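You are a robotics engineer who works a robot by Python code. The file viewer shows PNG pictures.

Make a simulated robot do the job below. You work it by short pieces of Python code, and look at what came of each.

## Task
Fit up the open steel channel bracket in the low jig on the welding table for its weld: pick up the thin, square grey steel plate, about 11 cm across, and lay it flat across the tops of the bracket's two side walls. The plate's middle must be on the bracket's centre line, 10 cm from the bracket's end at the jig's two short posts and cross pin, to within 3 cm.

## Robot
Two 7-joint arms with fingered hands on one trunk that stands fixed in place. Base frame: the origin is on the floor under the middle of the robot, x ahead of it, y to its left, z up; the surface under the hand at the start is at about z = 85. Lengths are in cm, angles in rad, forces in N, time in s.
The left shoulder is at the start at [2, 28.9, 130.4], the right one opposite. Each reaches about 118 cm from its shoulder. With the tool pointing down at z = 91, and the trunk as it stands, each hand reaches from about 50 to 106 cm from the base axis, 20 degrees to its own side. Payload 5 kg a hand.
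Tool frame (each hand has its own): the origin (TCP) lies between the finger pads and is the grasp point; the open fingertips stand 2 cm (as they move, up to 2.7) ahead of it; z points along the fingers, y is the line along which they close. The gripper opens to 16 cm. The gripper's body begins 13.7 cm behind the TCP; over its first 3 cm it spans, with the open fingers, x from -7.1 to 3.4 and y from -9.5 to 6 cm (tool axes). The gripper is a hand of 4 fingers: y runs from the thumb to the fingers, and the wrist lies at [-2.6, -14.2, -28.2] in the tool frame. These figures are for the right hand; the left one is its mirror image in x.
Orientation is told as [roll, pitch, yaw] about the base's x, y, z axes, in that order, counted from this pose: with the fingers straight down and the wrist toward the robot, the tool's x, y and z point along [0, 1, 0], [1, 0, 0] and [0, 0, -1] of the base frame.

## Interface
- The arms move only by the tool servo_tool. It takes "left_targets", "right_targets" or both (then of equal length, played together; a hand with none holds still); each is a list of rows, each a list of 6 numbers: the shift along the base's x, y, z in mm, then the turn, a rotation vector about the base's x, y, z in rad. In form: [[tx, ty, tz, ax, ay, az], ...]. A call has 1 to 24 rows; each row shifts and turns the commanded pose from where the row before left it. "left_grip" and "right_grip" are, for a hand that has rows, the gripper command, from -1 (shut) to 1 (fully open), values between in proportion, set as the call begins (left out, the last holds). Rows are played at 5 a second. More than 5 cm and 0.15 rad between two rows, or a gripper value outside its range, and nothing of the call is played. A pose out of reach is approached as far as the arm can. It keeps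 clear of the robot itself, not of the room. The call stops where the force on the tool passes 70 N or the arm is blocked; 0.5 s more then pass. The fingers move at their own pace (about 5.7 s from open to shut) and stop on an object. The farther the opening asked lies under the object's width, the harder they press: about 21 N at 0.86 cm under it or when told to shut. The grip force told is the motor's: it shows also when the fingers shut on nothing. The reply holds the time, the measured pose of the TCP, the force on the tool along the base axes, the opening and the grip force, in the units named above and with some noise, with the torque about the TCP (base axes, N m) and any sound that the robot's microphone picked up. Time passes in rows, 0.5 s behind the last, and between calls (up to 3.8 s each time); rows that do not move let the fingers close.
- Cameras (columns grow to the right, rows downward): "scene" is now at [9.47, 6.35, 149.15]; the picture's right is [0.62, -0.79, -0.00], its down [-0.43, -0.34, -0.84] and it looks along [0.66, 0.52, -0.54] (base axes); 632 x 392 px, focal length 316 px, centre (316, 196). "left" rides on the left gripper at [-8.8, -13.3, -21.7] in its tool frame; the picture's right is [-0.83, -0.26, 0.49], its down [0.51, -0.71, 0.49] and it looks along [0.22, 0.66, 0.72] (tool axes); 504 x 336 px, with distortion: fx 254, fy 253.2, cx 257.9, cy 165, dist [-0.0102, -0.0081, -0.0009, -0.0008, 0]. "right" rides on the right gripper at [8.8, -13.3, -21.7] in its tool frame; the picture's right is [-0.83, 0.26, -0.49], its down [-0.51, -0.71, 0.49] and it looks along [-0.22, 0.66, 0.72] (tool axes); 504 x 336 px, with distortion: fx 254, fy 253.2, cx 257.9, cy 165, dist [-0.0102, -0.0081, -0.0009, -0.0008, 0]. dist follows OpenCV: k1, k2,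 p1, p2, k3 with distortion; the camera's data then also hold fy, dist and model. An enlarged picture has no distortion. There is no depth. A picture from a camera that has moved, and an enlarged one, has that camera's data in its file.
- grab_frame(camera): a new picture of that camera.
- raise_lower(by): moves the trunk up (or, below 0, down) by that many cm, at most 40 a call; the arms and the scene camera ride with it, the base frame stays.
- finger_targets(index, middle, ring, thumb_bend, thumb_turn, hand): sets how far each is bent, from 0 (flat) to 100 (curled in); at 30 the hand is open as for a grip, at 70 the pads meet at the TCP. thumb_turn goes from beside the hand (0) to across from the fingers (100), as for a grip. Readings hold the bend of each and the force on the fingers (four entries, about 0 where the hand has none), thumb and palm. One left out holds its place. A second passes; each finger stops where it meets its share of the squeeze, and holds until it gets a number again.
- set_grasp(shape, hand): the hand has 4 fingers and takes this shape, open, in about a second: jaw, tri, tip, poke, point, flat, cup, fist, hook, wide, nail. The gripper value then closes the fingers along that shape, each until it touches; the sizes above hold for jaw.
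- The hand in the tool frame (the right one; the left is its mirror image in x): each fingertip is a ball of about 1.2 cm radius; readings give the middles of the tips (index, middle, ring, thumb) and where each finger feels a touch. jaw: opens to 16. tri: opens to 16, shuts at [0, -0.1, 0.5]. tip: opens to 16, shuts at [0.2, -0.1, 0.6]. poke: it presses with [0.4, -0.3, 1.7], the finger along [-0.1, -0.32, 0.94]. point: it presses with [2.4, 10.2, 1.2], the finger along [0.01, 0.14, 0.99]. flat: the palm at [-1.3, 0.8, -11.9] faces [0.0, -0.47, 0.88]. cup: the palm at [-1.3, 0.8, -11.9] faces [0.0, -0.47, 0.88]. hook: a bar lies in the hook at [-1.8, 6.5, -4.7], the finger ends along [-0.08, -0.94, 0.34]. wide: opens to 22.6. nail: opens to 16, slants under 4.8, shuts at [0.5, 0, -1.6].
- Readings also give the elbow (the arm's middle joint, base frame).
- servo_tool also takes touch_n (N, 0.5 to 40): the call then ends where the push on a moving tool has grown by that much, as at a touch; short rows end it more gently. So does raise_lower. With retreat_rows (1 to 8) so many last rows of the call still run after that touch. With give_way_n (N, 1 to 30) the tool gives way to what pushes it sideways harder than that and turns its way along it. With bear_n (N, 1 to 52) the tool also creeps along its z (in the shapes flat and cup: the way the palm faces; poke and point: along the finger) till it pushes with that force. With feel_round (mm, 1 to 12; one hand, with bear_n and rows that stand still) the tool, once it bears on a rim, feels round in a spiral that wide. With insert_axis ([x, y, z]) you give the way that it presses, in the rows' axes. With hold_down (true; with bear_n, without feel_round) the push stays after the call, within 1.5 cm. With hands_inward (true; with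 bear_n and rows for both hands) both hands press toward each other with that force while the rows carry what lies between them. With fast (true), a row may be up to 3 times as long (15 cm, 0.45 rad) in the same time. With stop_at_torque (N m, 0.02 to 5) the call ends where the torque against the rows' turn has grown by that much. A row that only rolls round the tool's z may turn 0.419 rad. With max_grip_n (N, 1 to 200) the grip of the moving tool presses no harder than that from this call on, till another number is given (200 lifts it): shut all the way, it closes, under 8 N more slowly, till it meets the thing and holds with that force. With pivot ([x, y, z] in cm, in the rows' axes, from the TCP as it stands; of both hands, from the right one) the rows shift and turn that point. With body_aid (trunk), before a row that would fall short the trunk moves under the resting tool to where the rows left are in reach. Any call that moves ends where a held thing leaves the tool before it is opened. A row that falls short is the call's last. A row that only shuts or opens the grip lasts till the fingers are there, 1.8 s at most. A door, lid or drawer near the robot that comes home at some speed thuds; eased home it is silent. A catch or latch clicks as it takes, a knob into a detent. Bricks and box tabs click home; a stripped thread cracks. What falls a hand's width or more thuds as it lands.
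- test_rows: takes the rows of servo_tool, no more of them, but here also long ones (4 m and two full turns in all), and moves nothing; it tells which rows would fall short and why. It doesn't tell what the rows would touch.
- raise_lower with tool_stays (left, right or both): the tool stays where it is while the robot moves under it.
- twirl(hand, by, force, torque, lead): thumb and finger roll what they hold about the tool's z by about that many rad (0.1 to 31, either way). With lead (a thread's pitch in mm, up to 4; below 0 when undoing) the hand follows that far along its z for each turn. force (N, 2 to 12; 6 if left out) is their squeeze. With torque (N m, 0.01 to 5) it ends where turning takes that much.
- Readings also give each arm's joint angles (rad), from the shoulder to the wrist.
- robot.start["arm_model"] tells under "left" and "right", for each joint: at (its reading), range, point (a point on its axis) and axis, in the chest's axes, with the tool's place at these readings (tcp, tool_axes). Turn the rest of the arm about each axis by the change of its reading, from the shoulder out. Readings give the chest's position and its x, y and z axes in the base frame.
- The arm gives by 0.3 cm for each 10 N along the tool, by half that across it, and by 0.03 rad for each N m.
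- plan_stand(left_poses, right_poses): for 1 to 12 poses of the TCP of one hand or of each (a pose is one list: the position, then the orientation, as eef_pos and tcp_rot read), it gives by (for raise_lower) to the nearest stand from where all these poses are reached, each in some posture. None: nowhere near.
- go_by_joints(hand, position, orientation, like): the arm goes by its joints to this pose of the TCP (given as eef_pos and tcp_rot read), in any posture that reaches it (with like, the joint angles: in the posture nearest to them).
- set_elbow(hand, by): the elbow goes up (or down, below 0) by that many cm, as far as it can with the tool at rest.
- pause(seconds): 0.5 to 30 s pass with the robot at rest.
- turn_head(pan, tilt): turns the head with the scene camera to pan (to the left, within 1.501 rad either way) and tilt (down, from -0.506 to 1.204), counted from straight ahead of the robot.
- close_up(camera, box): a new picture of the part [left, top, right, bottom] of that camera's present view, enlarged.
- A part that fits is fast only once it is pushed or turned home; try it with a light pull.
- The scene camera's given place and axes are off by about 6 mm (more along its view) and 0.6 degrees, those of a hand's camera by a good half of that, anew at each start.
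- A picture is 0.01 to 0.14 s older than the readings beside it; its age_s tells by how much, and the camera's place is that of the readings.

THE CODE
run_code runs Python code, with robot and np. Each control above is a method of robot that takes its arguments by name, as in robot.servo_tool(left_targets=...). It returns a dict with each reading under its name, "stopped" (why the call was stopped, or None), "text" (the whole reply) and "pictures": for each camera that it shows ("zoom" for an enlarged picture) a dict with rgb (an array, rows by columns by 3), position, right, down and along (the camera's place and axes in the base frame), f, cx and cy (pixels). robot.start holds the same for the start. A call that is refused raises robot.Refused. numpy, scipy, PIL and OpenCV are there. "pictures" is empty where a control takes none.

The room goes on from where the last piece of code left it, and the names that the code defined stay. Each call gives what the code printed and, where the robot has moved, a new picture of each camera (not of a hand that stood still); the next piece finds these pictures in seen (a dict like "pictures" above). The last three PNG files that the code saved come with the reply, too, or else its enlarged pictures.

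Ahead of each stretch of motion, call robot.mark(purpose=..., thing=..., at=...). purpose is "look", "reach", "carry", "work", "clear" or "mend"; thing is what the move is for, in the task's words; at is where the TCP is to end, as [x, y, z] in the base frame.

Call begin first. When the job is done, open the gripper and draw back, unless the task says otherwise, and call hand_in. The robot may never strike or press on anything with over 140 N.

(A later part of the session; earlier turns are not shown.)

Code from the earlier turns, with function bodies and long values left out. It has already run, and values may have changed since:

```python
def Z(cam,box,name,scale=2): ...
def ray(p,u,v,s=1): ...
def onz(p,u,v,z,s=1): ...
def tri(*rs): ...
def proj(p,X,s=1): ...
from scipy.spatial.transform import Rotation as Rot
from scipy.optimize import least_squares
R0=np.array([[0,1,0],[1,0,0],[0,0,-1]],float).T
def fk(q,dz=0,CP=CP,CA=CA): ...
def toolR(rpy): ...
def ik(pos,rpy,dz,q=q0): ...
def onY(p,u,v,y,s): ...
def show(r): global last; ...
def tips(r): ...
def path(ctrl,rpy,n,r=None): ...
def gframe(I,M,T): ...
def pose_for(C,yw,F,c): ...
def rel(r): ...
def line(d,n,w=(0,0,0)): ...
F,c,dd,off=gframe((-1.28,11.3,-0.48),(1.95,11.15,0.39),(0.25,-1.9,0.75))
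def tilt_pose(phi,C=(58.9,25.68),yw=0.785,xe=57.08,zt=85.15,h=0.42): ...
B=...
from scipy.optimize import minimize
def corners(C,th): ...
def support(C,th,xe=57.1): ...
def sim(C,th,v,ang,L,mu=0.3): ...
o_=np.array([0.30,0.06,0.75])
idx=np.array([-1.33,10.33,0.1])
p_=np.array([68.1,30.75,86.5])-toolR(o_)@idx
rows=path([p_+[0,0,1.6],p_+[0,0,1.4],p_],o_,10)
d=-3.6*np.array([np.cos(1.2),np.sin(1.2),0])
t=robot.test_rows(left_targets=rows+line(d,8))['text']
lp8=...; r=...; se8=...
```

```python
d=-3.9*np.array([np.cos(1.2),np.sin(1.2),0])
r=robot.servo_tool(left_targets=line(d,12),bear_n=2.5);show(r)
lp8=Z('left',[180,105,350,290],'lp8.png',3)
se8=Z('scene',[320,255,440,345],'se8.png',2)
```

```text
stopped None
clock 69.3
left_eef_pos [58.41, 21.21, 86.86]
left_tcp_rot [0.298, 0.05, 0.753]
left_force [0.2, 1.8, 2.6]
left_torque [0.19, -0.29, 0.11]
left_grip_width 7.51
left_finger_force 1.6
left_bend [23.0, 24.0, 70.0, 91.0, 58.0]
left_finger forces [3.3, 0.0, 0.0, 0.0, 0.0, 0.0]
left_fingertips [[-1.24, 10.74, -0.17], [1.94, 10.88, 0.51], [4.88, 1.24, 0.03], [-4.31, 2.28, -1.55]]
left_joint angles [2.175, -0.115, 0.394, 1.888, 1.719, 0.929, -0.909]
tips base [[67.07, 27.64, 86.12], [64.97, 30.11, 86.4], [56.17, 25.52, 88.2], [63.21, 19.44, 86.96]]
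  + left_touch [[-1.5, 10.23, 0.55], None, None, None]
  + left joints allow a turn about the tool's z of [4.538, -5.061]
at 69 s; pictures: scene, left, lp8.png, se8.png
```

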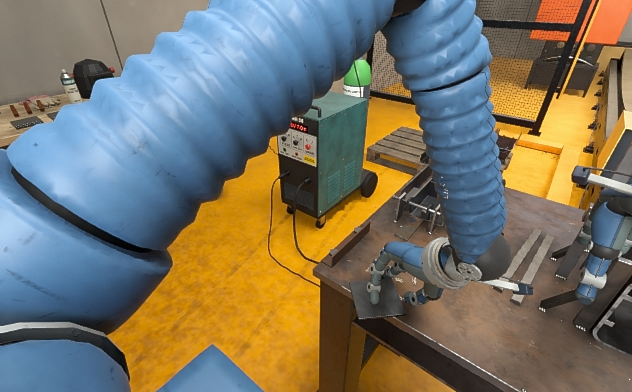

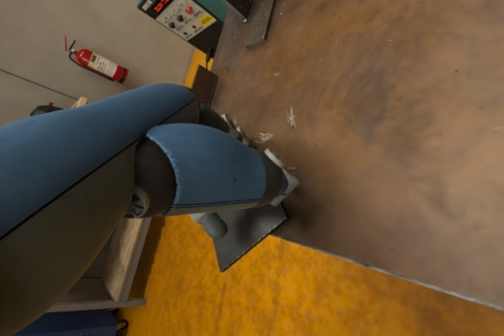

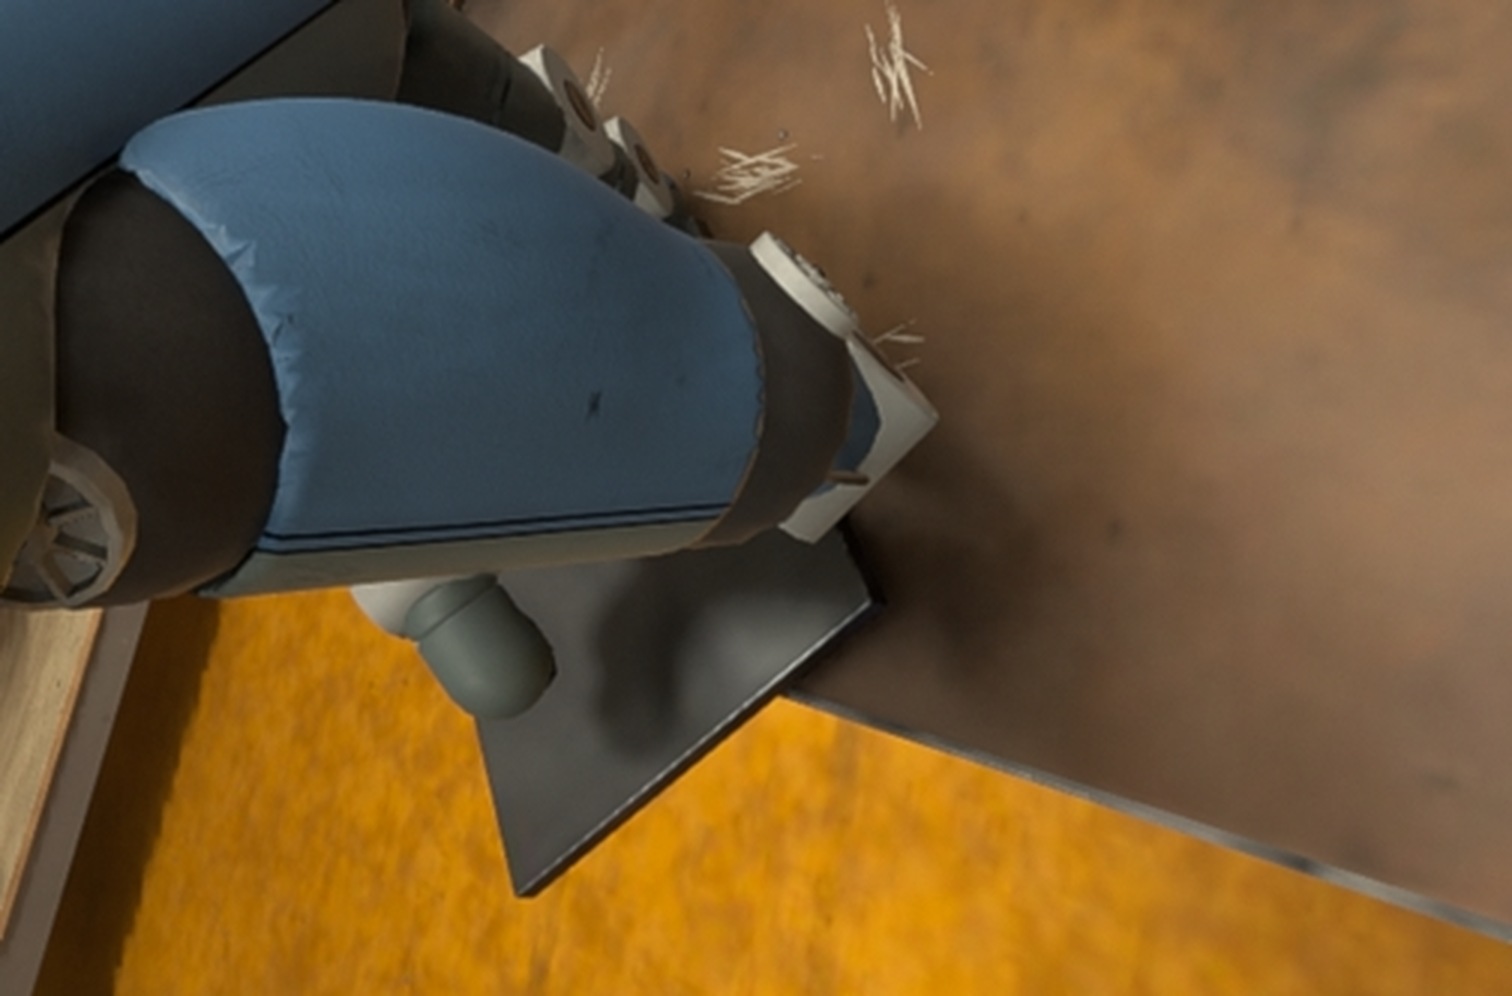

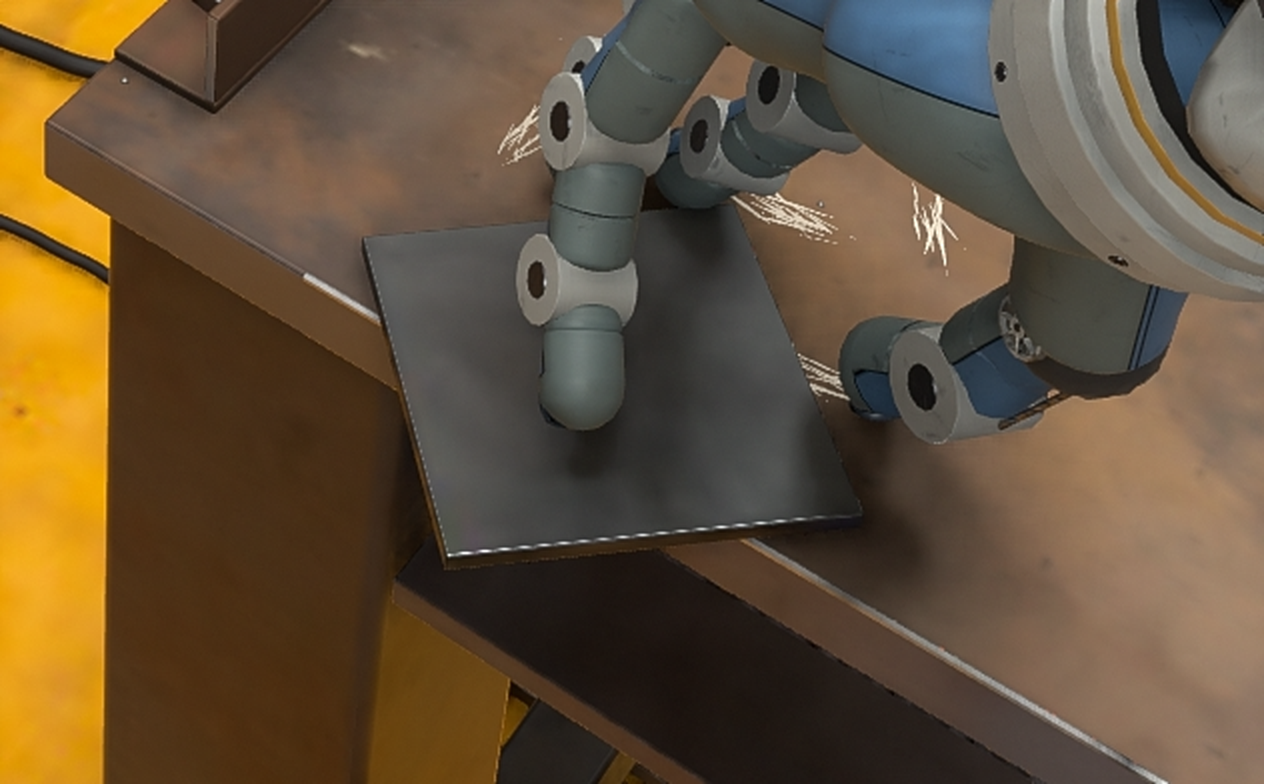

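```python
z=85.75
B=np.array([onz(se8,u,v,z,2) for u,v in [(361,236),(734,200),(862,514),(443,555)]])
print(B.round(2).tolist(),B.mean(0).round(2),np.arctan2(*(B[0]+B[1]-B[2]-B[3])[1::-1]),np.arctan2(*(B[0]-B[1]-B[2]+B[3])[1::-1])-np.pi/2,onz(se8,760,549,z-0.6,2))
B2=np.array([onz(lp8,u,v,z,3) for u,v in [(871,598),(513,891)]]);yy=np.arctan2(*(B2[1]-B2[0])[1::-1])-np.pi/2
print(B2.round(2),yy,B2.mean(0)+5.44*np.array([np.cos(yy),np.sin(yy),0]),onz(lp8,800,700,z-0.6,3))
C2=B.mean(0)[:2]-[0.23,0.36]
p_,o_=tilt_pose(0.12,C=C2);p_=p_+[0,0,2.6];print(p_,o_)
s0=np.array(r['left_eef_pos'])
rows=path([s0+[0.2,0.3,2.4],s0+[0,0,2.4],p_],o_,11)
t=robot.test_rows(left_targets=rows)['text'];print(t)
if t.startswith('every') and C2[0]>58.3:
    robot.mark(purpose='reach',thing='square grey steel plate',at=(p_-[0,0,3.2]).tolist())
    r=robot.servo_tool(left_targets=rows);show(r)
    r=robot.finger_targets(thumb_bend=73,thumb_turn=100,hand='left');show(r)
    r=robot.finger_targets(index=22,middle=23,ring=74,hand='left');show(r)
    r=robot.pause(seconds=1.5);show(r)
```

```text
[[59.29, 34.56, 85.75], [67.41, 26.45, 85.75], [59.45, 18.64, 85.75], [51.44, 26.83, 85.75]] [59.39 26.62 85.75] 0.7766010875674854 0.7803962787417369 [57.21617705 20.44224407 85.15      ]
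[[59.44 18.34 85.75]
 [51.42 26.4  85.75]] 0.7823341713635115 [59.28668863 26.20623614 85.75      ] [57.20350693 20.01823473 85.15      ]
[56.10738209 23.08254067 88.60469762] [ 0.17955541 -0.02858336  0.7388304 ]
every row is in reach
left fingertips at the last pose, as now bent (base frame): [[64.8, 29.2, 88.6], [62.8, 31.8, 88.7], [53.8, 27.4, 89.4], [60.7, 21.2, 89.2]]
stopped None
clock 71.9
left_eef_pos [55.93, 23.1, 88.44]
left_tcp_rot [0.18, -0.016, 0.734]
left_force [0.5, -0.2, 0.7]
left_torque [-0.04, 0.0, 0.03]
left_grip_width 10.36
left_finger_force 0.2
left_bend [24.0, 24.0, 70.0, 98.0, 28.0]
left_finger forces [0.0, 0.0, 0.1, 0.0, 0.0, 0.0]
left_fingertips [[-1.41, 10.4, -0.04], [1.94, 10.88, 0.51], [4.88, 1.24, 0.03], [-9.8, 3.44, -4.81]]
left_joint angles [2.265, -0.124, 0.36, 2.093, 1.491, 0.848, -0.59]
tips base [[64.59, 29.03, 88.39], [62.67, 31.87, 88.46], [53.62, 27.49, 89.3], [65.48, 17.57, 91.47]]
  + left joints allow a turn about the tool's z of [4.887, -5.061]
stopped None
clock 73.2
left_eef_pos [55.93, 23.09, 88.44]
left_tcp_rot [0.182, -0.016, 0.734]
left_force [0.6, -0.6, -0.3]
left_torque [0.01, 0.01, 0.02]
left_grip_width 12.81
left_finger_force 0.1
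left_bend [24.0, 24.0, 70.0, 81.0, 30.0]
left_finger forces [0.0, 0.1, 0.0, 0.0, 0.0, 0.0]
left_fingertips [[-1.41, 10.4, -0.04], [1.94, 10.88, 0.51], [4.88, 1.24, 0.03], [-11.25, 1.01, -4.28]]
left_joint angles [2.265, -0.124, 0.36, 2.091, 1.494, 0.85, -0.595]
tips base [[64.59, 29.02, 88.39], [62.67, 31.86, 88.46], [53.62, 27.48, 89.31], [64.58, 14.95, 90.63]]
  + left_mean force [0.12, -0.04, -0.24]
  + right_mean force [-0.08, -0.07, 0.15]
stopped None
clock 74.5
left_eef_pos [55.94, 23.09, 88.45]
left_tcp_rot [0.182, -0.016, 0.734]
left_force [-0.5, -1.2, -0.1]
left_torque [0.02, 0.02, 0.0]
left_grip_width 13.82
left_finger_force 0.0
left_bend [22.0, 23.0, 74.0, 76.0, 30.0]
left_finger forces [0.1, 0.0, 0.0, 0.0, 0.0, 0.0]
left_fingertips [[-1.32, 11.06, -0.31], [1.93, 11.23, 0.28], [4.65, -0.1, -1.02], [-11.51, 0.18, -4.22]]
left_joint angles [2.265, -0.124, 0.36, 2.091, 1.494, 0.85, -0.595]
tips base [[65.06, 29.49, 88.69], [62.97, 32.06, 88.7], [52.9, 26.26, 90.29], [64.14, 14.22, 90.52]]
  + left_mean force [0.08, 0.21, 0.19]
  + right_mean force [-0.15, 0.0, 0.03]
stopped None
clock 76.0
left_eef_pos [55.94, 23.09, 88.45]
left_tcp_rot [0.182, -0.016, 0.734]
left_force [-0.1, 0.1, 0.0]
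left_torque [0.0, 0.01, 0.02]
left_grip_width 13.82
left_finger_force 0.2
left_bend [22.0, 23.0, 74.0, 76.0, 30.0]
left_finger forces [0.0, 0.0, 0.0, 0.0, 0.0, 0.0]
left_fingertips [[-1.32, 11.06, -0.31], [1.93, 11.23, 0.28], [4.65, -0.1, -1.02], [-11.51, 0.18, -4.22]]
left_joint angles [2.265, -0.124, 0.36, 2.091, 1.494, 0.85, -0.595]
tips base [[65.06, 29.49, 88.69], [62.97, 32.06, 88.7], [52.9, 26.26, 90.29], [64.14, 14.22, 90.52]]
  + left_mean force [-0.06, 0.09, -0.15]
  + right_mean force [-0.06, 0.04, 0.24]
at 76 s; pictures: scene, left
```

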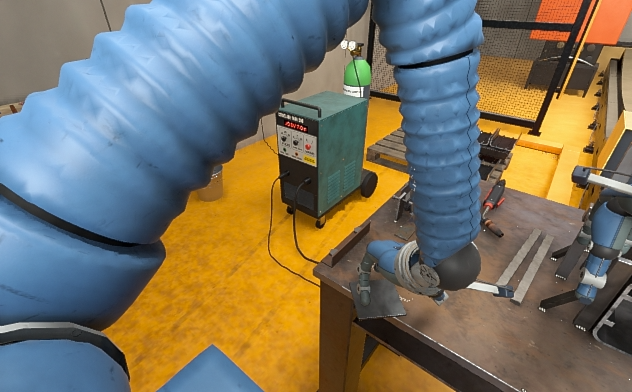

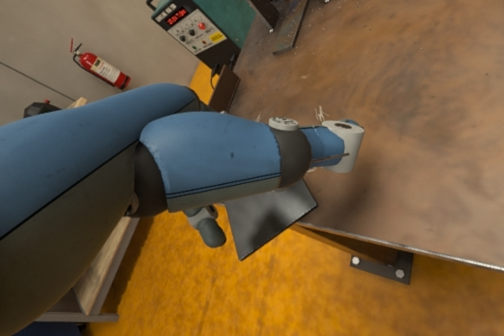

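```python
robot.mark(purpose='mend',thing='finger opening for the steel plate',at=r['left_eef_pos'])
r=robot.finger_targets(thumb_turn=98,hand='left');show(r)
r=robot.pause(seconds=1.0);show(r)
```

```text
stopped None
clock 76.9
left_eef_pos [55.94, 23.09, 88.45]
left_tcp_rot [0.182, -0.016, 0.734]
left_force [-0.4, 0.9, -0.1]
left_torque [0.0, -0.02, 0.0]
left_grip_width 13.82
left_finger_force 0.1
left_bend [22.0, 23.0, 74.0, 76.0, 30.0]
left_finger forces [0.0, 0.0, 0.1, 0.1, 0.0, 0.1]
left_fingertips [[-1.32, 11.06, -0.31], [1.93, 11.23, 0.28], [4.65, -0.1, -1.02], [-11.51, 0.18, -4.22]]
left_joint angles [2.265, -0.124, 0.36, 2.091, 1.494, 0.85, -0.595]
tips base [[65.06, 29.49, 88.69], [62.97, 32.06, 88.7], [52.9, 26.26, 90.29], [64.14, 14.22, 90.52]]
  + left_mean force [-0.16, -0.19, 0.13]
  + right_mean force [-0.03, 0.12, -0.3]
stopped None
clock 77.9
left_eef_pos [55.93, 23.09, 88.45]
left_tcp_rot [0.182, -0.016, 0.734]
left_force [-0.5, -1.3, 0.3]
left_torque [0.0, 0.02, 0.03]
left_grip_width 13.82
left_finger_force 0.1
left_bend [22.0, 23.0, 74.0, 76.0, 30.0]
left_finger forces [0.0, 0.0, 0.0, 0.0, 0.0, 0.1]
left_fingertips [[-1.32, 11.06, -0.31], [1.93, 11.23, 0.28], [4.65, -0.1, -1.02], [-11.51, 0.18, -4.22]]
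left_joint angles [2.265, -0.124, 0.36, 2.091, 1.494, 0.85, -0.595]
tips base [[65.05, 29.49, 88.69], [62.96, 32.06, 88.7], [52.89, 26.26, 90.29], [64.13, 14.22, 90.52]]
  + left_mean force [0.09, 0.2, -0.32]
  + right_mean force [0.21, -0.1, 0.08]
at 78 s; pictures: scene
```

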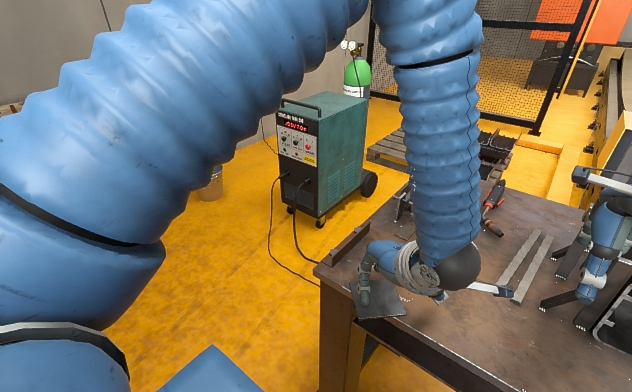

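```python
r=robot.finger_targets(thumb_bend=60,thumb_turn=100,hand='left');show(r)
r=robot.pause(seconds=1.5);show(r)
```

```text
stopped None
clock 79.3
left_eef_pos [55.94, 23.09, 88.45]
left_tcp_rot [0.182, -0.016, 0.734]
left_force [0.2, -0.4, 0.2]
left_torque [0.02, -0.02, 0.01]
left_grip_width 16.65
left_finger_force 0.0
left_bend [22.0, 23.0, 74.0, 37.0, 32.0]
left_finger forces [0.0, 0.0, 0.1, 0.0, 0.0, 0.0]
left_fingertips [[-1.32, 11.06, -0.31], [1.93, 11.23, 0.28], [4.65, -0.1, -1.02], [-12.39, -2.74, -4.14]]
left_joint angles [2.265, -0.124, 0.36, 2.091, 1.494, 0.85, -0.593]
tips base [[65.06, 29.49, 88.69], [62.97, 32.06, 88.7], [52.9, 26.26, 90.29], [62.55, 11.63, 90.23]]
  + left_mean force [0.16, -0.1, -0.01]
  + right_mean force [-0.06, 0.05, 0.01]
stopped None
clock 80.8
left_eef_pos [55.93, 23.09, 88.45]
left_tcp_rot [0.182, -0.016, 0.734]
left_force [0.4, -0.2, 1.1]
left_torque [-0.02, -0.02, 0.0]
left_grip_width 16.75
left_finger_force 0.0
left_bend [22.0, 23.0, 74.0, 38.0, 33.0]
left_finger forces [0.0, 0.0, 0.0, 0.0, 0.1, 0.0]
left_fingertips [[-1.32, 11.06, -0.31], [1.93, 11.23, 0.28], [4.65, -0.1, -1.02], [-11.94, -3.26, -3.67]]
left_joint angles [2.265, -0.124, 0.36, 2.091, 1.494, 0.85, -0.595]
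tips base [[65.05, 29.49, 88.69], [62.96, 32.06, 88.7], [52.89, 26.26, 90.29], [61.8, 11.68, 89.85]]
  + left_mean force [-0.18, 0.01, 0.07]
  + right_mean force [-0.16, 0.04, 0.05]
at 81 s; pictures: scene, left
```

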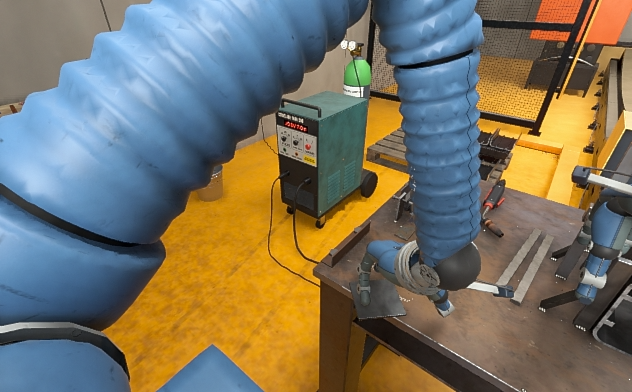

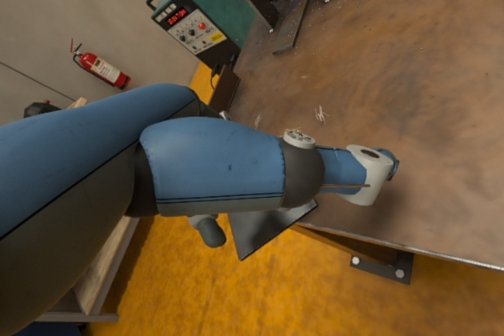

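```python
r=robot.set_grasp(shape='jaw',hand='left');show(r)
if abs(r['left_fingertips'][3][0])<2:
    r=robot.finger_targets(index=22,middle=23,ring=72,hand='left');show(r)
```

```text
stopped None
clock 81.7
left_eef_pos [55.93, 23.1, 88.46]
left_tcp_rot [0.182, -0.016, 0.733]
left_force [-0.3, -0.3, -0.1]
left_torque [0.0, 0.01, 0.02]
left_grip_width 14.95
left_finger_force 0.0
left_bend [31.0, 30.0, 30.0, 33.0, 97.0]
left_finger forces [0.0, 0.1, 0.0, 0.1, 0.0, 0.0]
left_fingertips [[-1.07, 9.05, 0.46], [1.9, 9.17, 0.65], [4.81, 9.27, 0.1], [-0.17, -9.26, 0.27]]
left_joint angles [2.265, -0.124, 0.36, 2.091, 1.492, 0.85, -0.595]
tips base [[63.31, 28.44, 87.96], [61.42, 30.71, 88.31], [59.63, 32.82, 89.38], [49.13, 16.82, 88.02]]
stopped None
clock 83.2
left_eef_pos [55.93, 23.09, 88.44]
left_tcp_rot [0.181, -0.016, 0.735]
left_force [-0.2, -0.1, -0.4]
left_torque [0.0, 0.03, -0.02]
left_grip_width 18.82
left_finger_force 0.0
left_bend [22.0, 23.0, 49.0, 33.0, 97.0]
left_finger forces [0.0, 0.0, 0.0, 0.0, 0.0, 0.0]
left_fingertips [[-1.25, 10.95, -0.31], [1.95, 11.27, 0.26], [5.27, 5.22, 0.44], [-0.03, -9.29, 0.34]]
left_joint angles [2.265, -0.124, 0.36, 2.091, 1.494, 0.85, -0.595]
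tips base [[64.91, 29.48, 88.7], [62.97, 32.1, 88.72], [56.27, 30.49, 89.04], [49.02, 16.89, 87.95]]
  + left_mean force [-0.06, -0.12, 0.05]
  + right_mean force [-0.06, 0.1, 0.15]
at 83 s; pictures: scene, left
```

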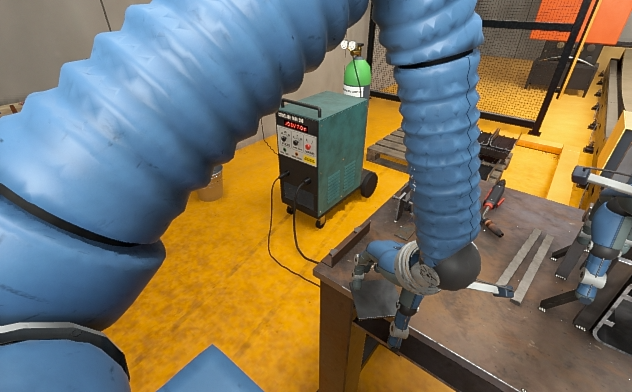

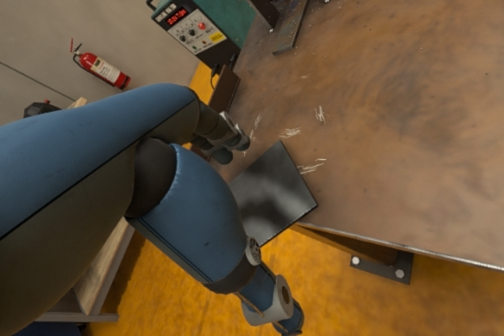

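```python
r=robot.finger_targets(thumb_bend=73,thumb_turn=100,hand='left');show(r)
r=robot.pause(seconds=2.0);show(r)
lp9=Z('left',[180,105,350,285],'lp9.png',3)
se9=Z('scene',[320,255,440,345],'se9.png',2)
```

```text
stopped None
clock 84.7
left_eef_pos [55.94, 23.09, 88.45]
left_tcp_rot [0.181, -0.016, 0.735]
left_force [0.1, 0.0, 0.7]
left_torque [-0.01, 0.03, 0.02]
left_grip_width 11.34
left_finger_force 0.0
left_bend [22.0, 23.0, 71.0, 73.0, 100.0]
left_finger forces [0.0, 0.0, 0.1, 0.0, 0.0, 0.1]
left_fingertips [[-1.25, 10.95, -0.31], [1.95, 11.27, 0.26], [4.8, 1.25, -0.31], [0.17, -1.69, 0.61]]
left_joint angles [2.265, -0.124, 0.36, 2.091, 1.494, 0.85, -0.595]
tips base [[64.92, 29.48, 88.71], [62.98, 32.1, 88.73], [53.72, 27.38, 89.64], [54.51, 22.17, 87.85]]
  + left_mean force [-0.16, 0.11, 0.15]
  + right_mean force [0.09, -0.02, 0.17]
stopped None
clock 86.7
left_eef_pos [55.93, 23.09, 88.45]
left_tcp_rot [0.181, -0.016, 0.735]
left_force [-0.1, 0.7, -0.3]
left_torque [0.0, 0.0, -0.03]
left_grip_width 9.7
left_finger_force 0.1
left_bend [22.0, 23.0, 72.0, 73.0, 100.0]
left_finger forces [0.0, 0.0, 0.1, 0.1, 0.0, 0.0]
left_fingertips [[-1.25, 10.95, -0.31], [1.95, 11.27, 0.26], [4.92, 0.66, -0.53], [-0.18, -0.3, 0.01]]
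left_joint angles [2.265, -0.124, 0.36, 2.091, 1.494, 0.85, -0.595]
tips base [[64.91, 29.48, 88.71], [62.97, 32.1, 88.73], [53.22, 27.04, 89.87], [55.83, 22.76, 88.4]]
  + left_mean force [-0.09, 0.1, 0.11]
  + right_mean force [0.14, 0.0, 0.07]
at 87 s; pictures: scene, left, lp9.png, se9.png
```

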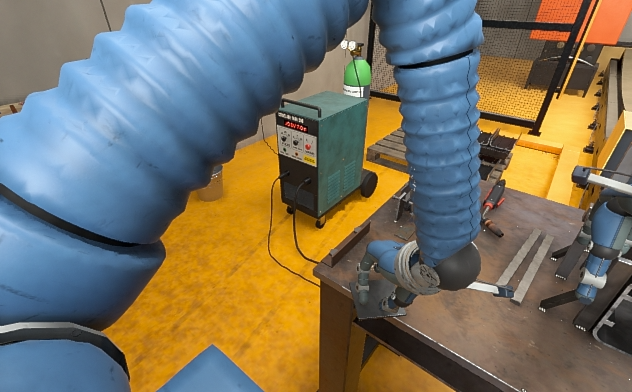

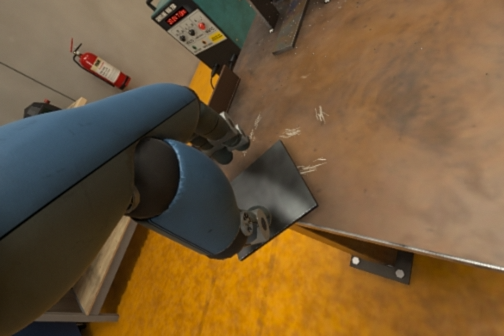

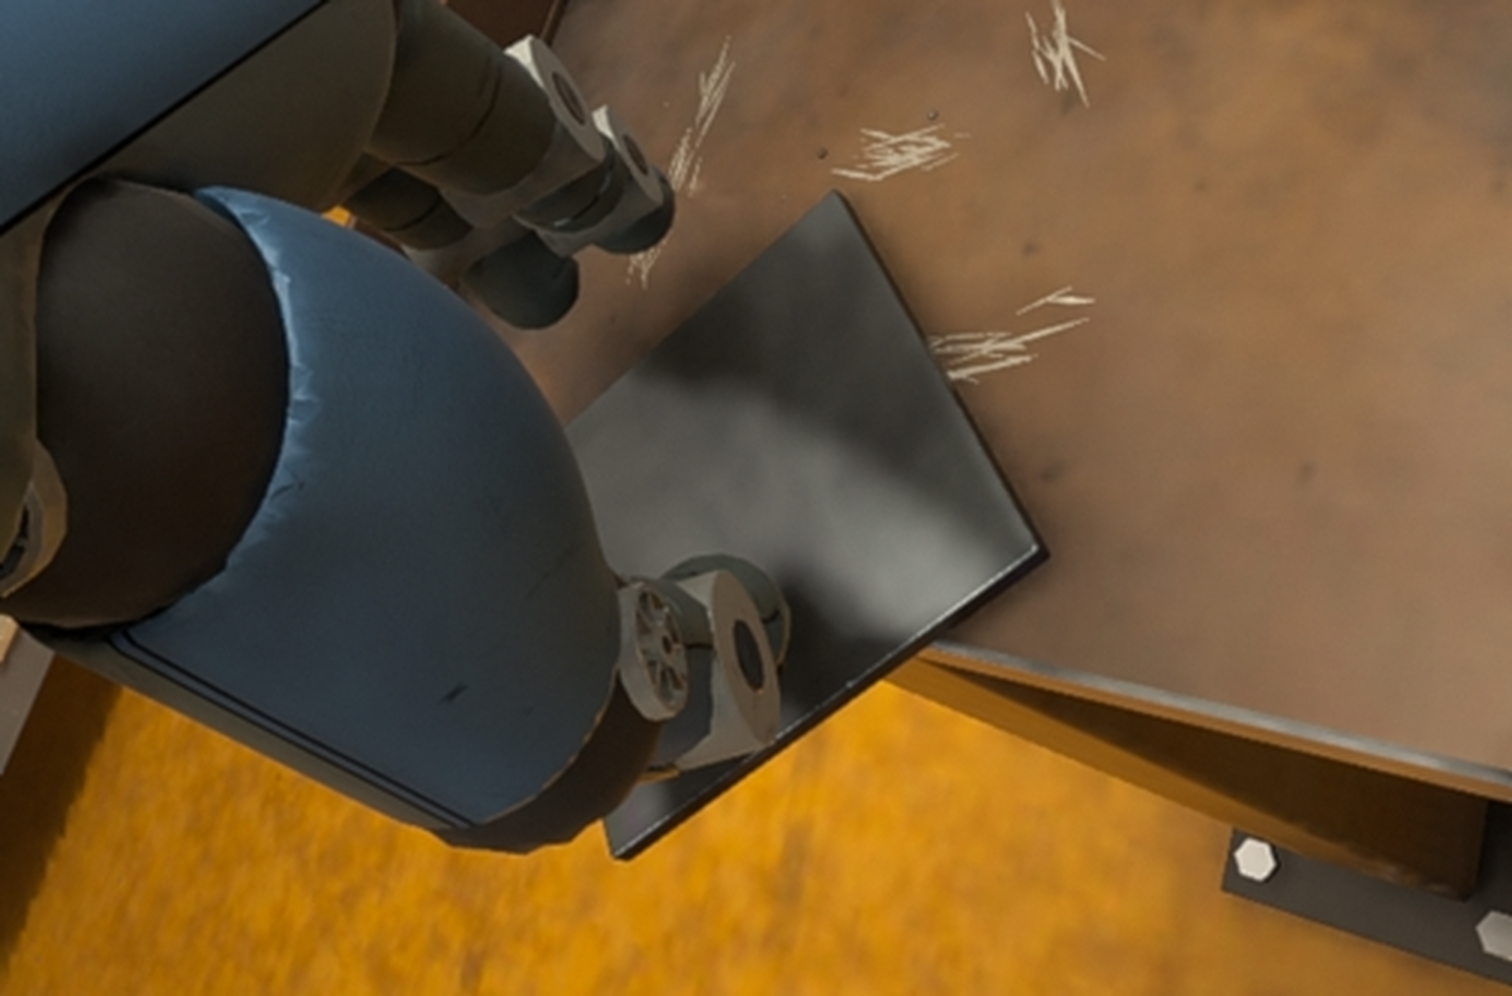

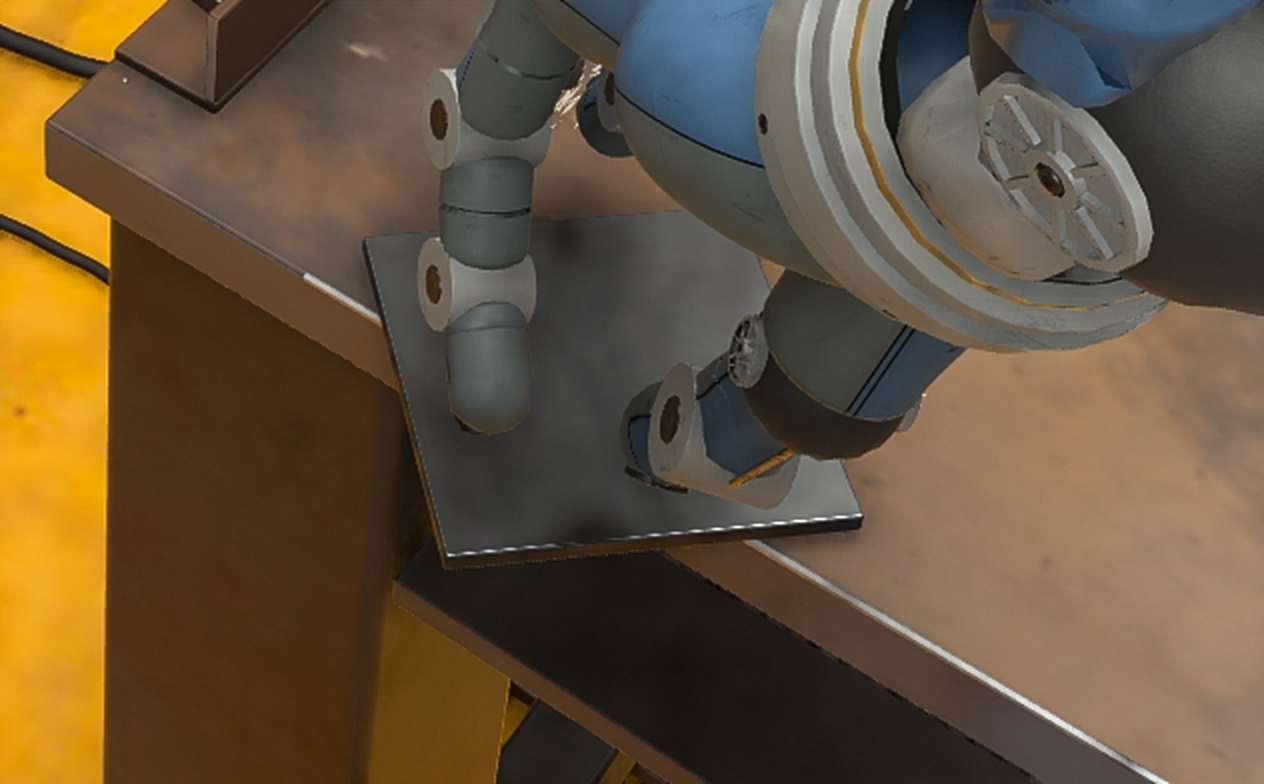

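```python
r=robot.finger_targets(thumb_bend=60,hand='left');show(r)
for z in (85.7,85.9):
    B=np.array([onz(lp9,u,v,z,3) for u,v in [(832,188),(1041,546),(612,856)]])
    print(B.round(2).tolist(),((B[0]+B[2])/2).round(2),np.arctan2(*(B[0]-B[1])[1::-1]),np.arctan2(*(B[2]-B[1])[1::-1])-np.pi/2,np.linalg.norm(B[0]-B[1]),np.linalg.norm(B[2]-B[1]),onz(lp9,950,646,z-0.6,3))
```

```text
stopped None
clock 87.7
left_eef_pos [55.93, 23.09, 88.45]
left_tcp_rot [0.181, -0.016, 0.735]
left_force [0.2, 0.7, 0.8]
left_torque [-0.01, -0.02, -0.02]
left_grip_width 12.84
left_finger_force 0.1
left_bend [22.0, 23.0, 72.0, 49.0, 100.0]
left_finger forces [0.0, 0.0, 0.0, 0.0, 0.0, 0.1]
left_fingertips [[-1.25, 10.95, -0.31], [1.95, 11.27, 0.26], [4.92, 0.66, -0.53], [-0.03, -3.31, 0.47]]
left_joint angles [2.265, -0.124, 0.36, 2.091, 1.494, 0.85, -0.595]
tips base [[64.91, 29.48, 88.71], [62.97, 32.1, 88.73], [53.22, 27.04, 89.87], [53.44, 20.92, 87.93]]
  + left_mean force [-0.04, -0.21, 0.24]
  + right_mean force [-0.07, -0.06, 0.06]
[[67.19, 26.08, 85.7], [59.44, 18.19, 85.7], [51.42, 26.24, 85.7]] [59.3  26.16 85.7 ] 0.7942444775412392 0.7837595673357503 11.05596778549295 11.365660207443243 [57.35635889 19.93777702 85.1       ]
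[[67.08, 25.89, 85.9], [59.4, 18.07, 85.9], [51.45, 26.05, 85.9]] [59.26 25.97 85.9 ] 0.7942444775412398 0.7837595673357507 10.956899973794972 11.263817374043214 [57.33152155 19.8033287  85.3       ]
at 88 s; pictures: scene, left
```

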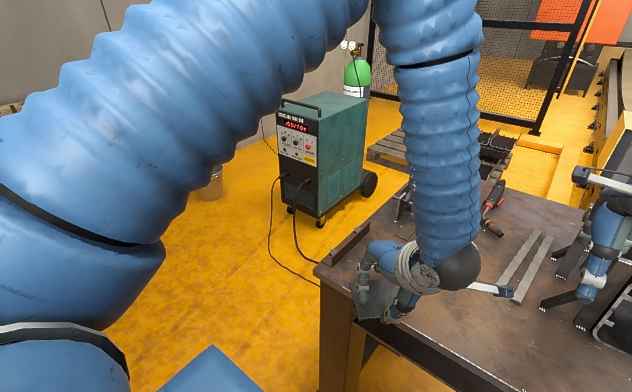

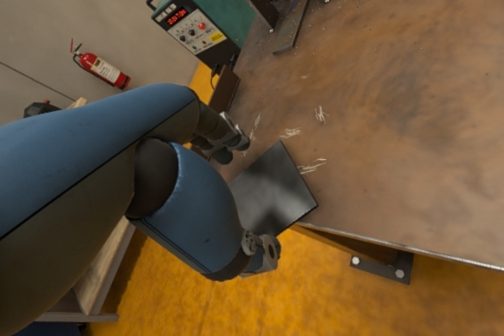

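```python
TI,TM,TT,TR=np.array([-1.28,11.25,-0.45]),np.array([1.95,11.35,0.28]),np.array([0.1,-2.0,0.68]),np.array([4.1,0.4,0.9])
def fit(x):
    R=Rot.from_rotvec(x[:3]).as_matrix()@F.T;I,M,T,Rg=[R@a+x[3:] for a in (TI,TM,TT,TR)]
    return [I[0]-7.15,M[0]-7.15,(I[1]+M[1])/4+T[1]/2,I[2]+0.45,M[2]+0.38,T[2]+0.62,3*Rg[2]]
s=least_squares(fit,np.zeros(6));print(s.fun.round(2))
Rph=Rot.from_rotvec(s.x[:3]).as_matrix()@F.T;tph=s.x[3:]
print([(Rph@a+tph).round(2) for a in (TI,TM,TT,TR)])
def tp(phi,C=np.array([59.3,26.22,85.6]),yw=0.783,E=np.array([57.25,26,85.0])):
    Rt=Rot.from_euler('y',-phi).as_matrix();Rz=Rot.from_euler('z',yw).as_matrix()
    R=Rt@Rz@Rph
    return E+Rt@(C+Rz@tph-E),Rot.from_matrix(R@R0.T).as_euler('xyz')
for phi in (0.19,0.21,0.23):
    p_,o_=tp(phi);print(phi,p_.round(2),o_.round(3),(p_+np.array([TI,TM,TT,TR,TM+[-0.75,0.7,1.35]])@toolR(o_).T).round(2).tolist())
p_,o_=tp(0.215)
rows=path([p_+[0,0,2.2],p_+[0,0,1.0]],o_,8)
t=robot.test_rows(left_targets=rows)['text'];print(t)
if t.startswith('every'):
    robot.mark(purpose='reach',thing='square grey steel plate',at=p_.tolist())
    r=robot.servo_tool(left_targets=rows+[[0]*6]*2);show(r)
    lp_flat=Z('left',[180,105,350,285],'lp7.png',3)
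    se_flat=Z('scene',[320,255,440,345],'se.png',2)
```

```text
[-0.   -0.   -0.    0.01 -0.01 -0.01  0.  ]
[array([ 7.15, -1.43, -0.44]), array([ 7.15,  1.89, -0.39]), array([-6.16, -0.23, -0.63]), array([-3.86,  3.78,  0.  ])]
0.19 [56.58 23.   85.4 ] [ 0.101 -0.086  0.817] [[65.2, 30.25, 86.69], [62.89, 32.6, 86.3], [55.14, 21.71, 84.57], [53.84, 26.18, 84.96], [63.9, 32.78, 84.95]]
0.21 [56.58 23.   85.39] [ 0.086 -0.1    0.818] [[65.16, 30.25, 86.85], [62.87, 32.6, 86.41], [55.15, 21.71, 84.52], [53.85, 26.18, 84.89], [63.9, 32.78, 85.08]]
0.23 [56.57 23.   85.38] [ 0.072 -0.114  0.82 ] [[65.12, 30.25, 87.01], [62.84, 32.6, 86.52], [55.16, 21.71, 84.48], [53.85, 26.18, 84.82], [63.9, 32.78, 85.21]]
every row is in reach
left fingertips at the last pose, as now bent (base frame): [[65.1, 30.0, 87.8], [62.9, 32.4, 87.5], [53.5, 26.6, 87.4], [54.4, 20.6, 85.6]]
stopped None
clock 89.8
left_eef_pos [56.55, 22.88, 86.43]
left_tcp_rot [0.085, -0.105, 0.816]
left_force [0.1, 0.3, -1.4]
left_torque [0.01, -0.02, 0.0]
left_grip_width 12.86
left_finger_force 0.0
left_bend [22.0, 23.0, 72.0, 49.0, 100.0]
left_finger forces [0.0, 0.0, 0.0, 0.0, 0.0, 0.0]
left_fingertips [[-1.25, 10.95, -0.31], [1.95, 11.27, 0.26], [4.92, 0.66, -0.53], [-0.03, -3.31, 0.47]]
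left_joint angles [2.208, -0.185, 0.344, 2.108, 1.377, 0.901, -0.3]
tips base [[64.92, 29.93, 87.78], [62.8, 32.4, 87.52], [53.39, 26.61, 87.44], [54.32, 20.53, 85.61]]
  + left_mean force [0.0, 0.34, 0.01]
  + right_mean force [0.32, 0.15, 0.1]
  + left joints allow a turn about the tool's z of [5.061, -4.887]
at 90 s; pictures: scene, left, lp7.png, se.png
```

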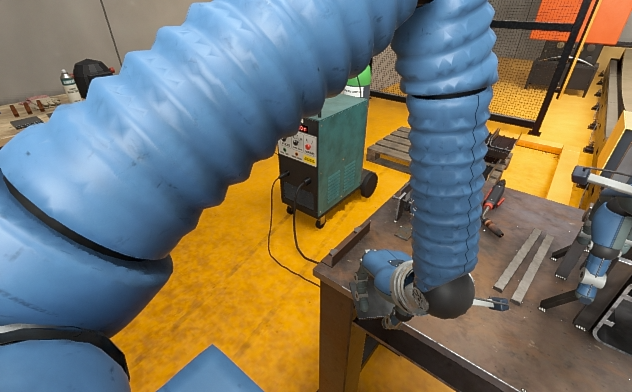

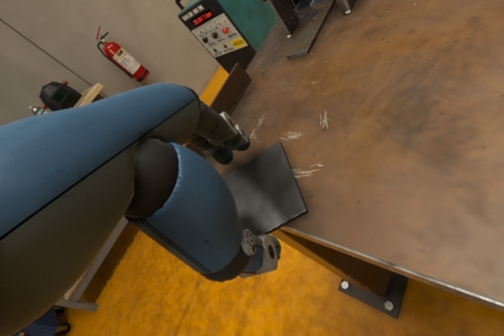

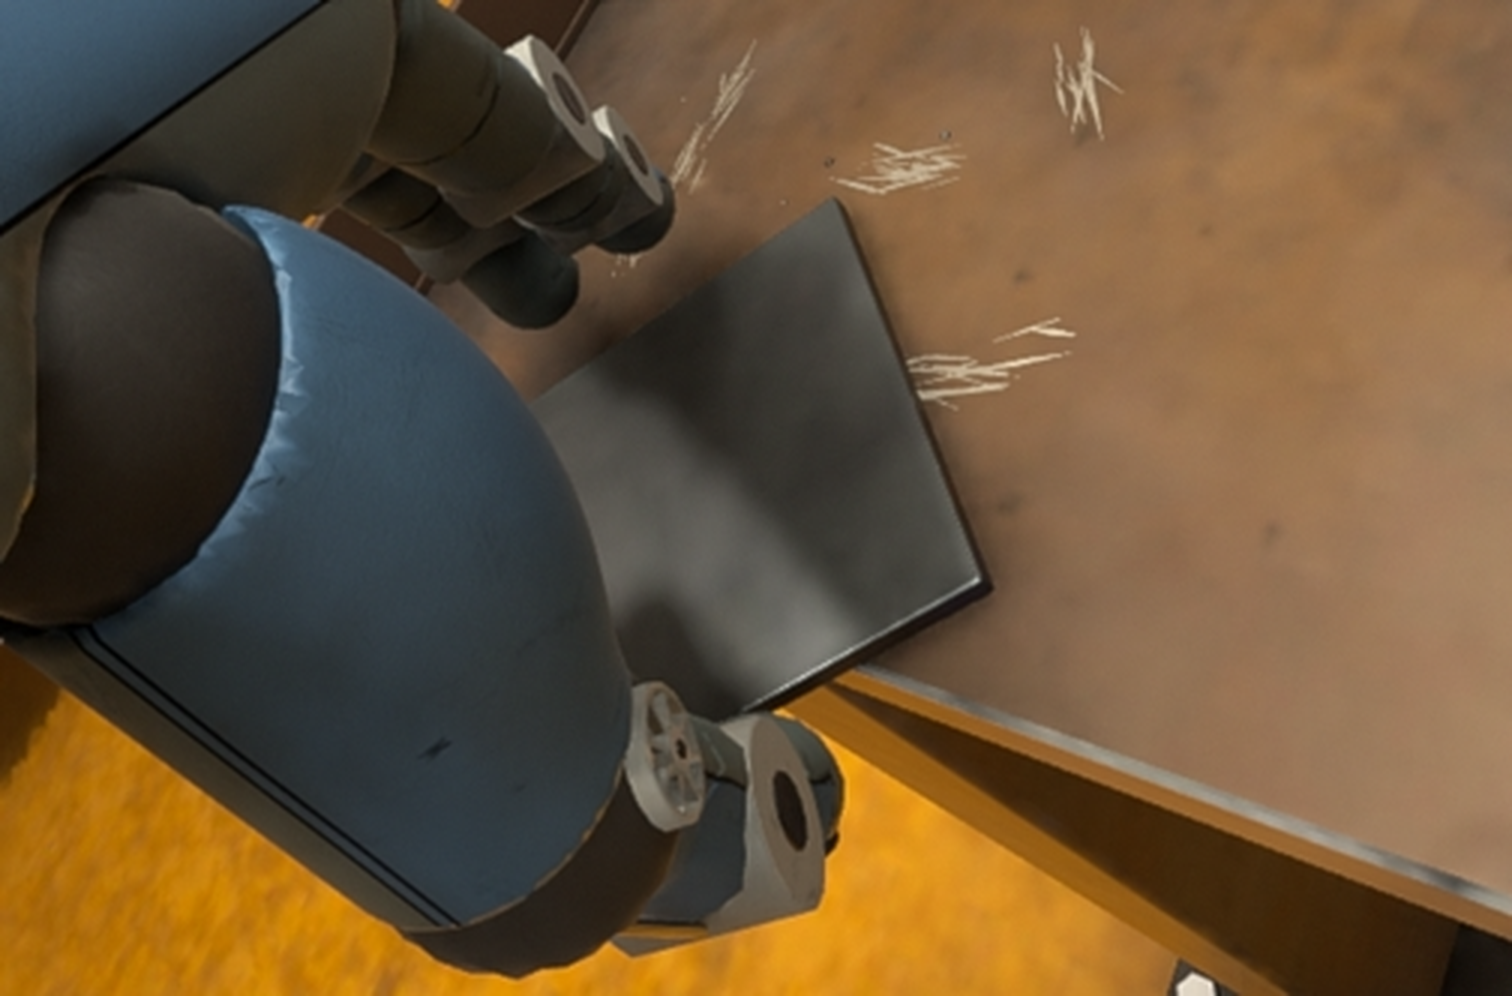

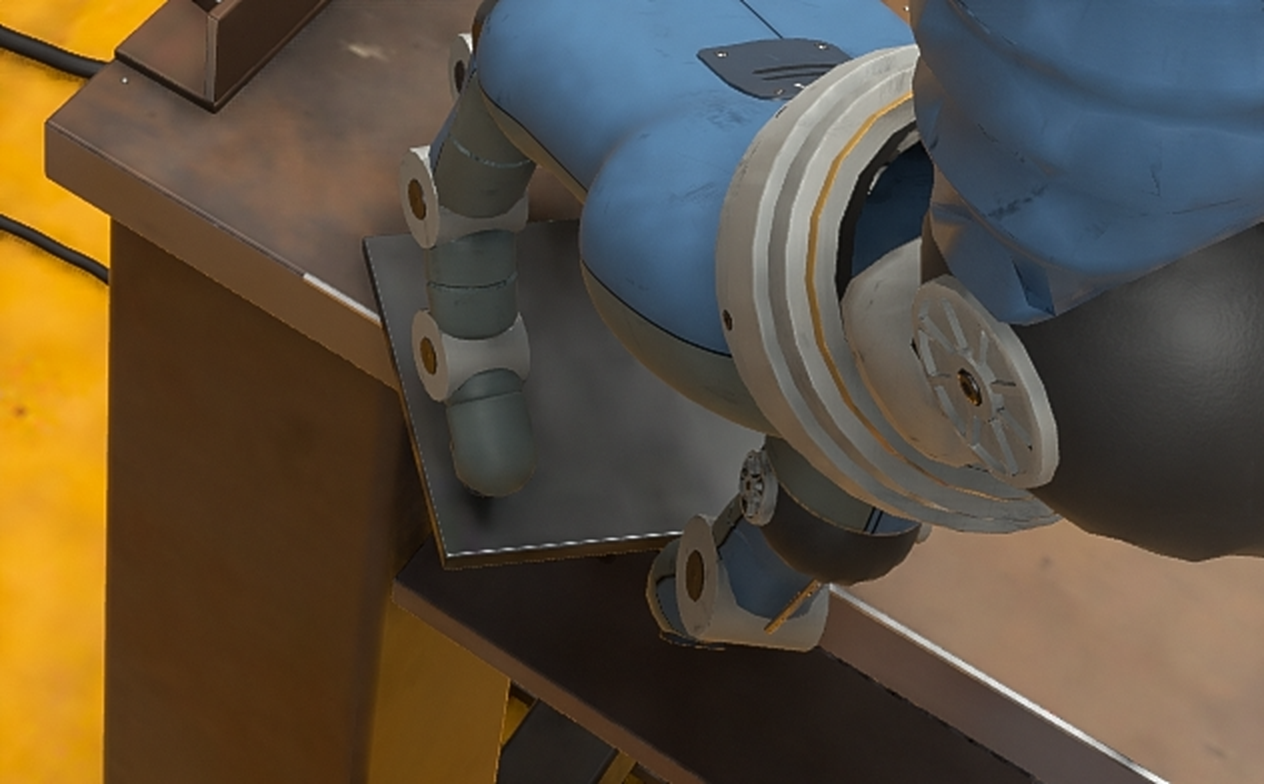

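```python
robot.mark(purpose='work',thing='square grey steel plate',at=p_.tolist())
r=robot.servo_tool(left_targets=line([0.0,0.05,-1.32],10)+[[0]*6]*3);show(r)
lp7=Z('left',[180,105,350,285],'lp7.png',3)
se=Z('scene',[320,255,440,345],'se.png',2)
```

```text
stopped None
clock 93.0
left_eef_pos [56.63, 23.02, 85.26]
left_tcp_rot [0.089, -0.106, 0.817]
left_force [-0.9, -1.6, 4.3]
left_torque [0.1, 0.11, 0.06]
left_grip_width 12.95
left_finger_force 1.3
left_bend [22.0, 23.0, 73.0, 49.0, 100.0]
left_finger forces [0.1, 0.0, 3.6, 0.0, 0.1, 0.0]
left_fingertips [[-1.27, 11.07, -0.29], [1.95, 11.27, 0.26], [4.81, 0.3, -0.68], [-0.03, -3.31, 0.47]]
left_joint angles [2.159, -0.141, 0.367, 2.091, 1.347, 0.958, -0.304]
tips base [[65.09, 30.15, 86.61], [62.87, 32.54, 86.37], [53.31, 26.39, 86.39], [54.4, 20.66, 84.44]]
  + left_mean force [-0.96, 0.03, 3.37]
  + left_touch [None, None, [4.03, -0.14, 0.63], None]
  + right_mean force [0.01, -0.19, -0.06]
  + left joints allow a turn about the tool's z of [5.061, -4.887]
at 93 s; pictures: scene, left, lp7.png, se.png
```

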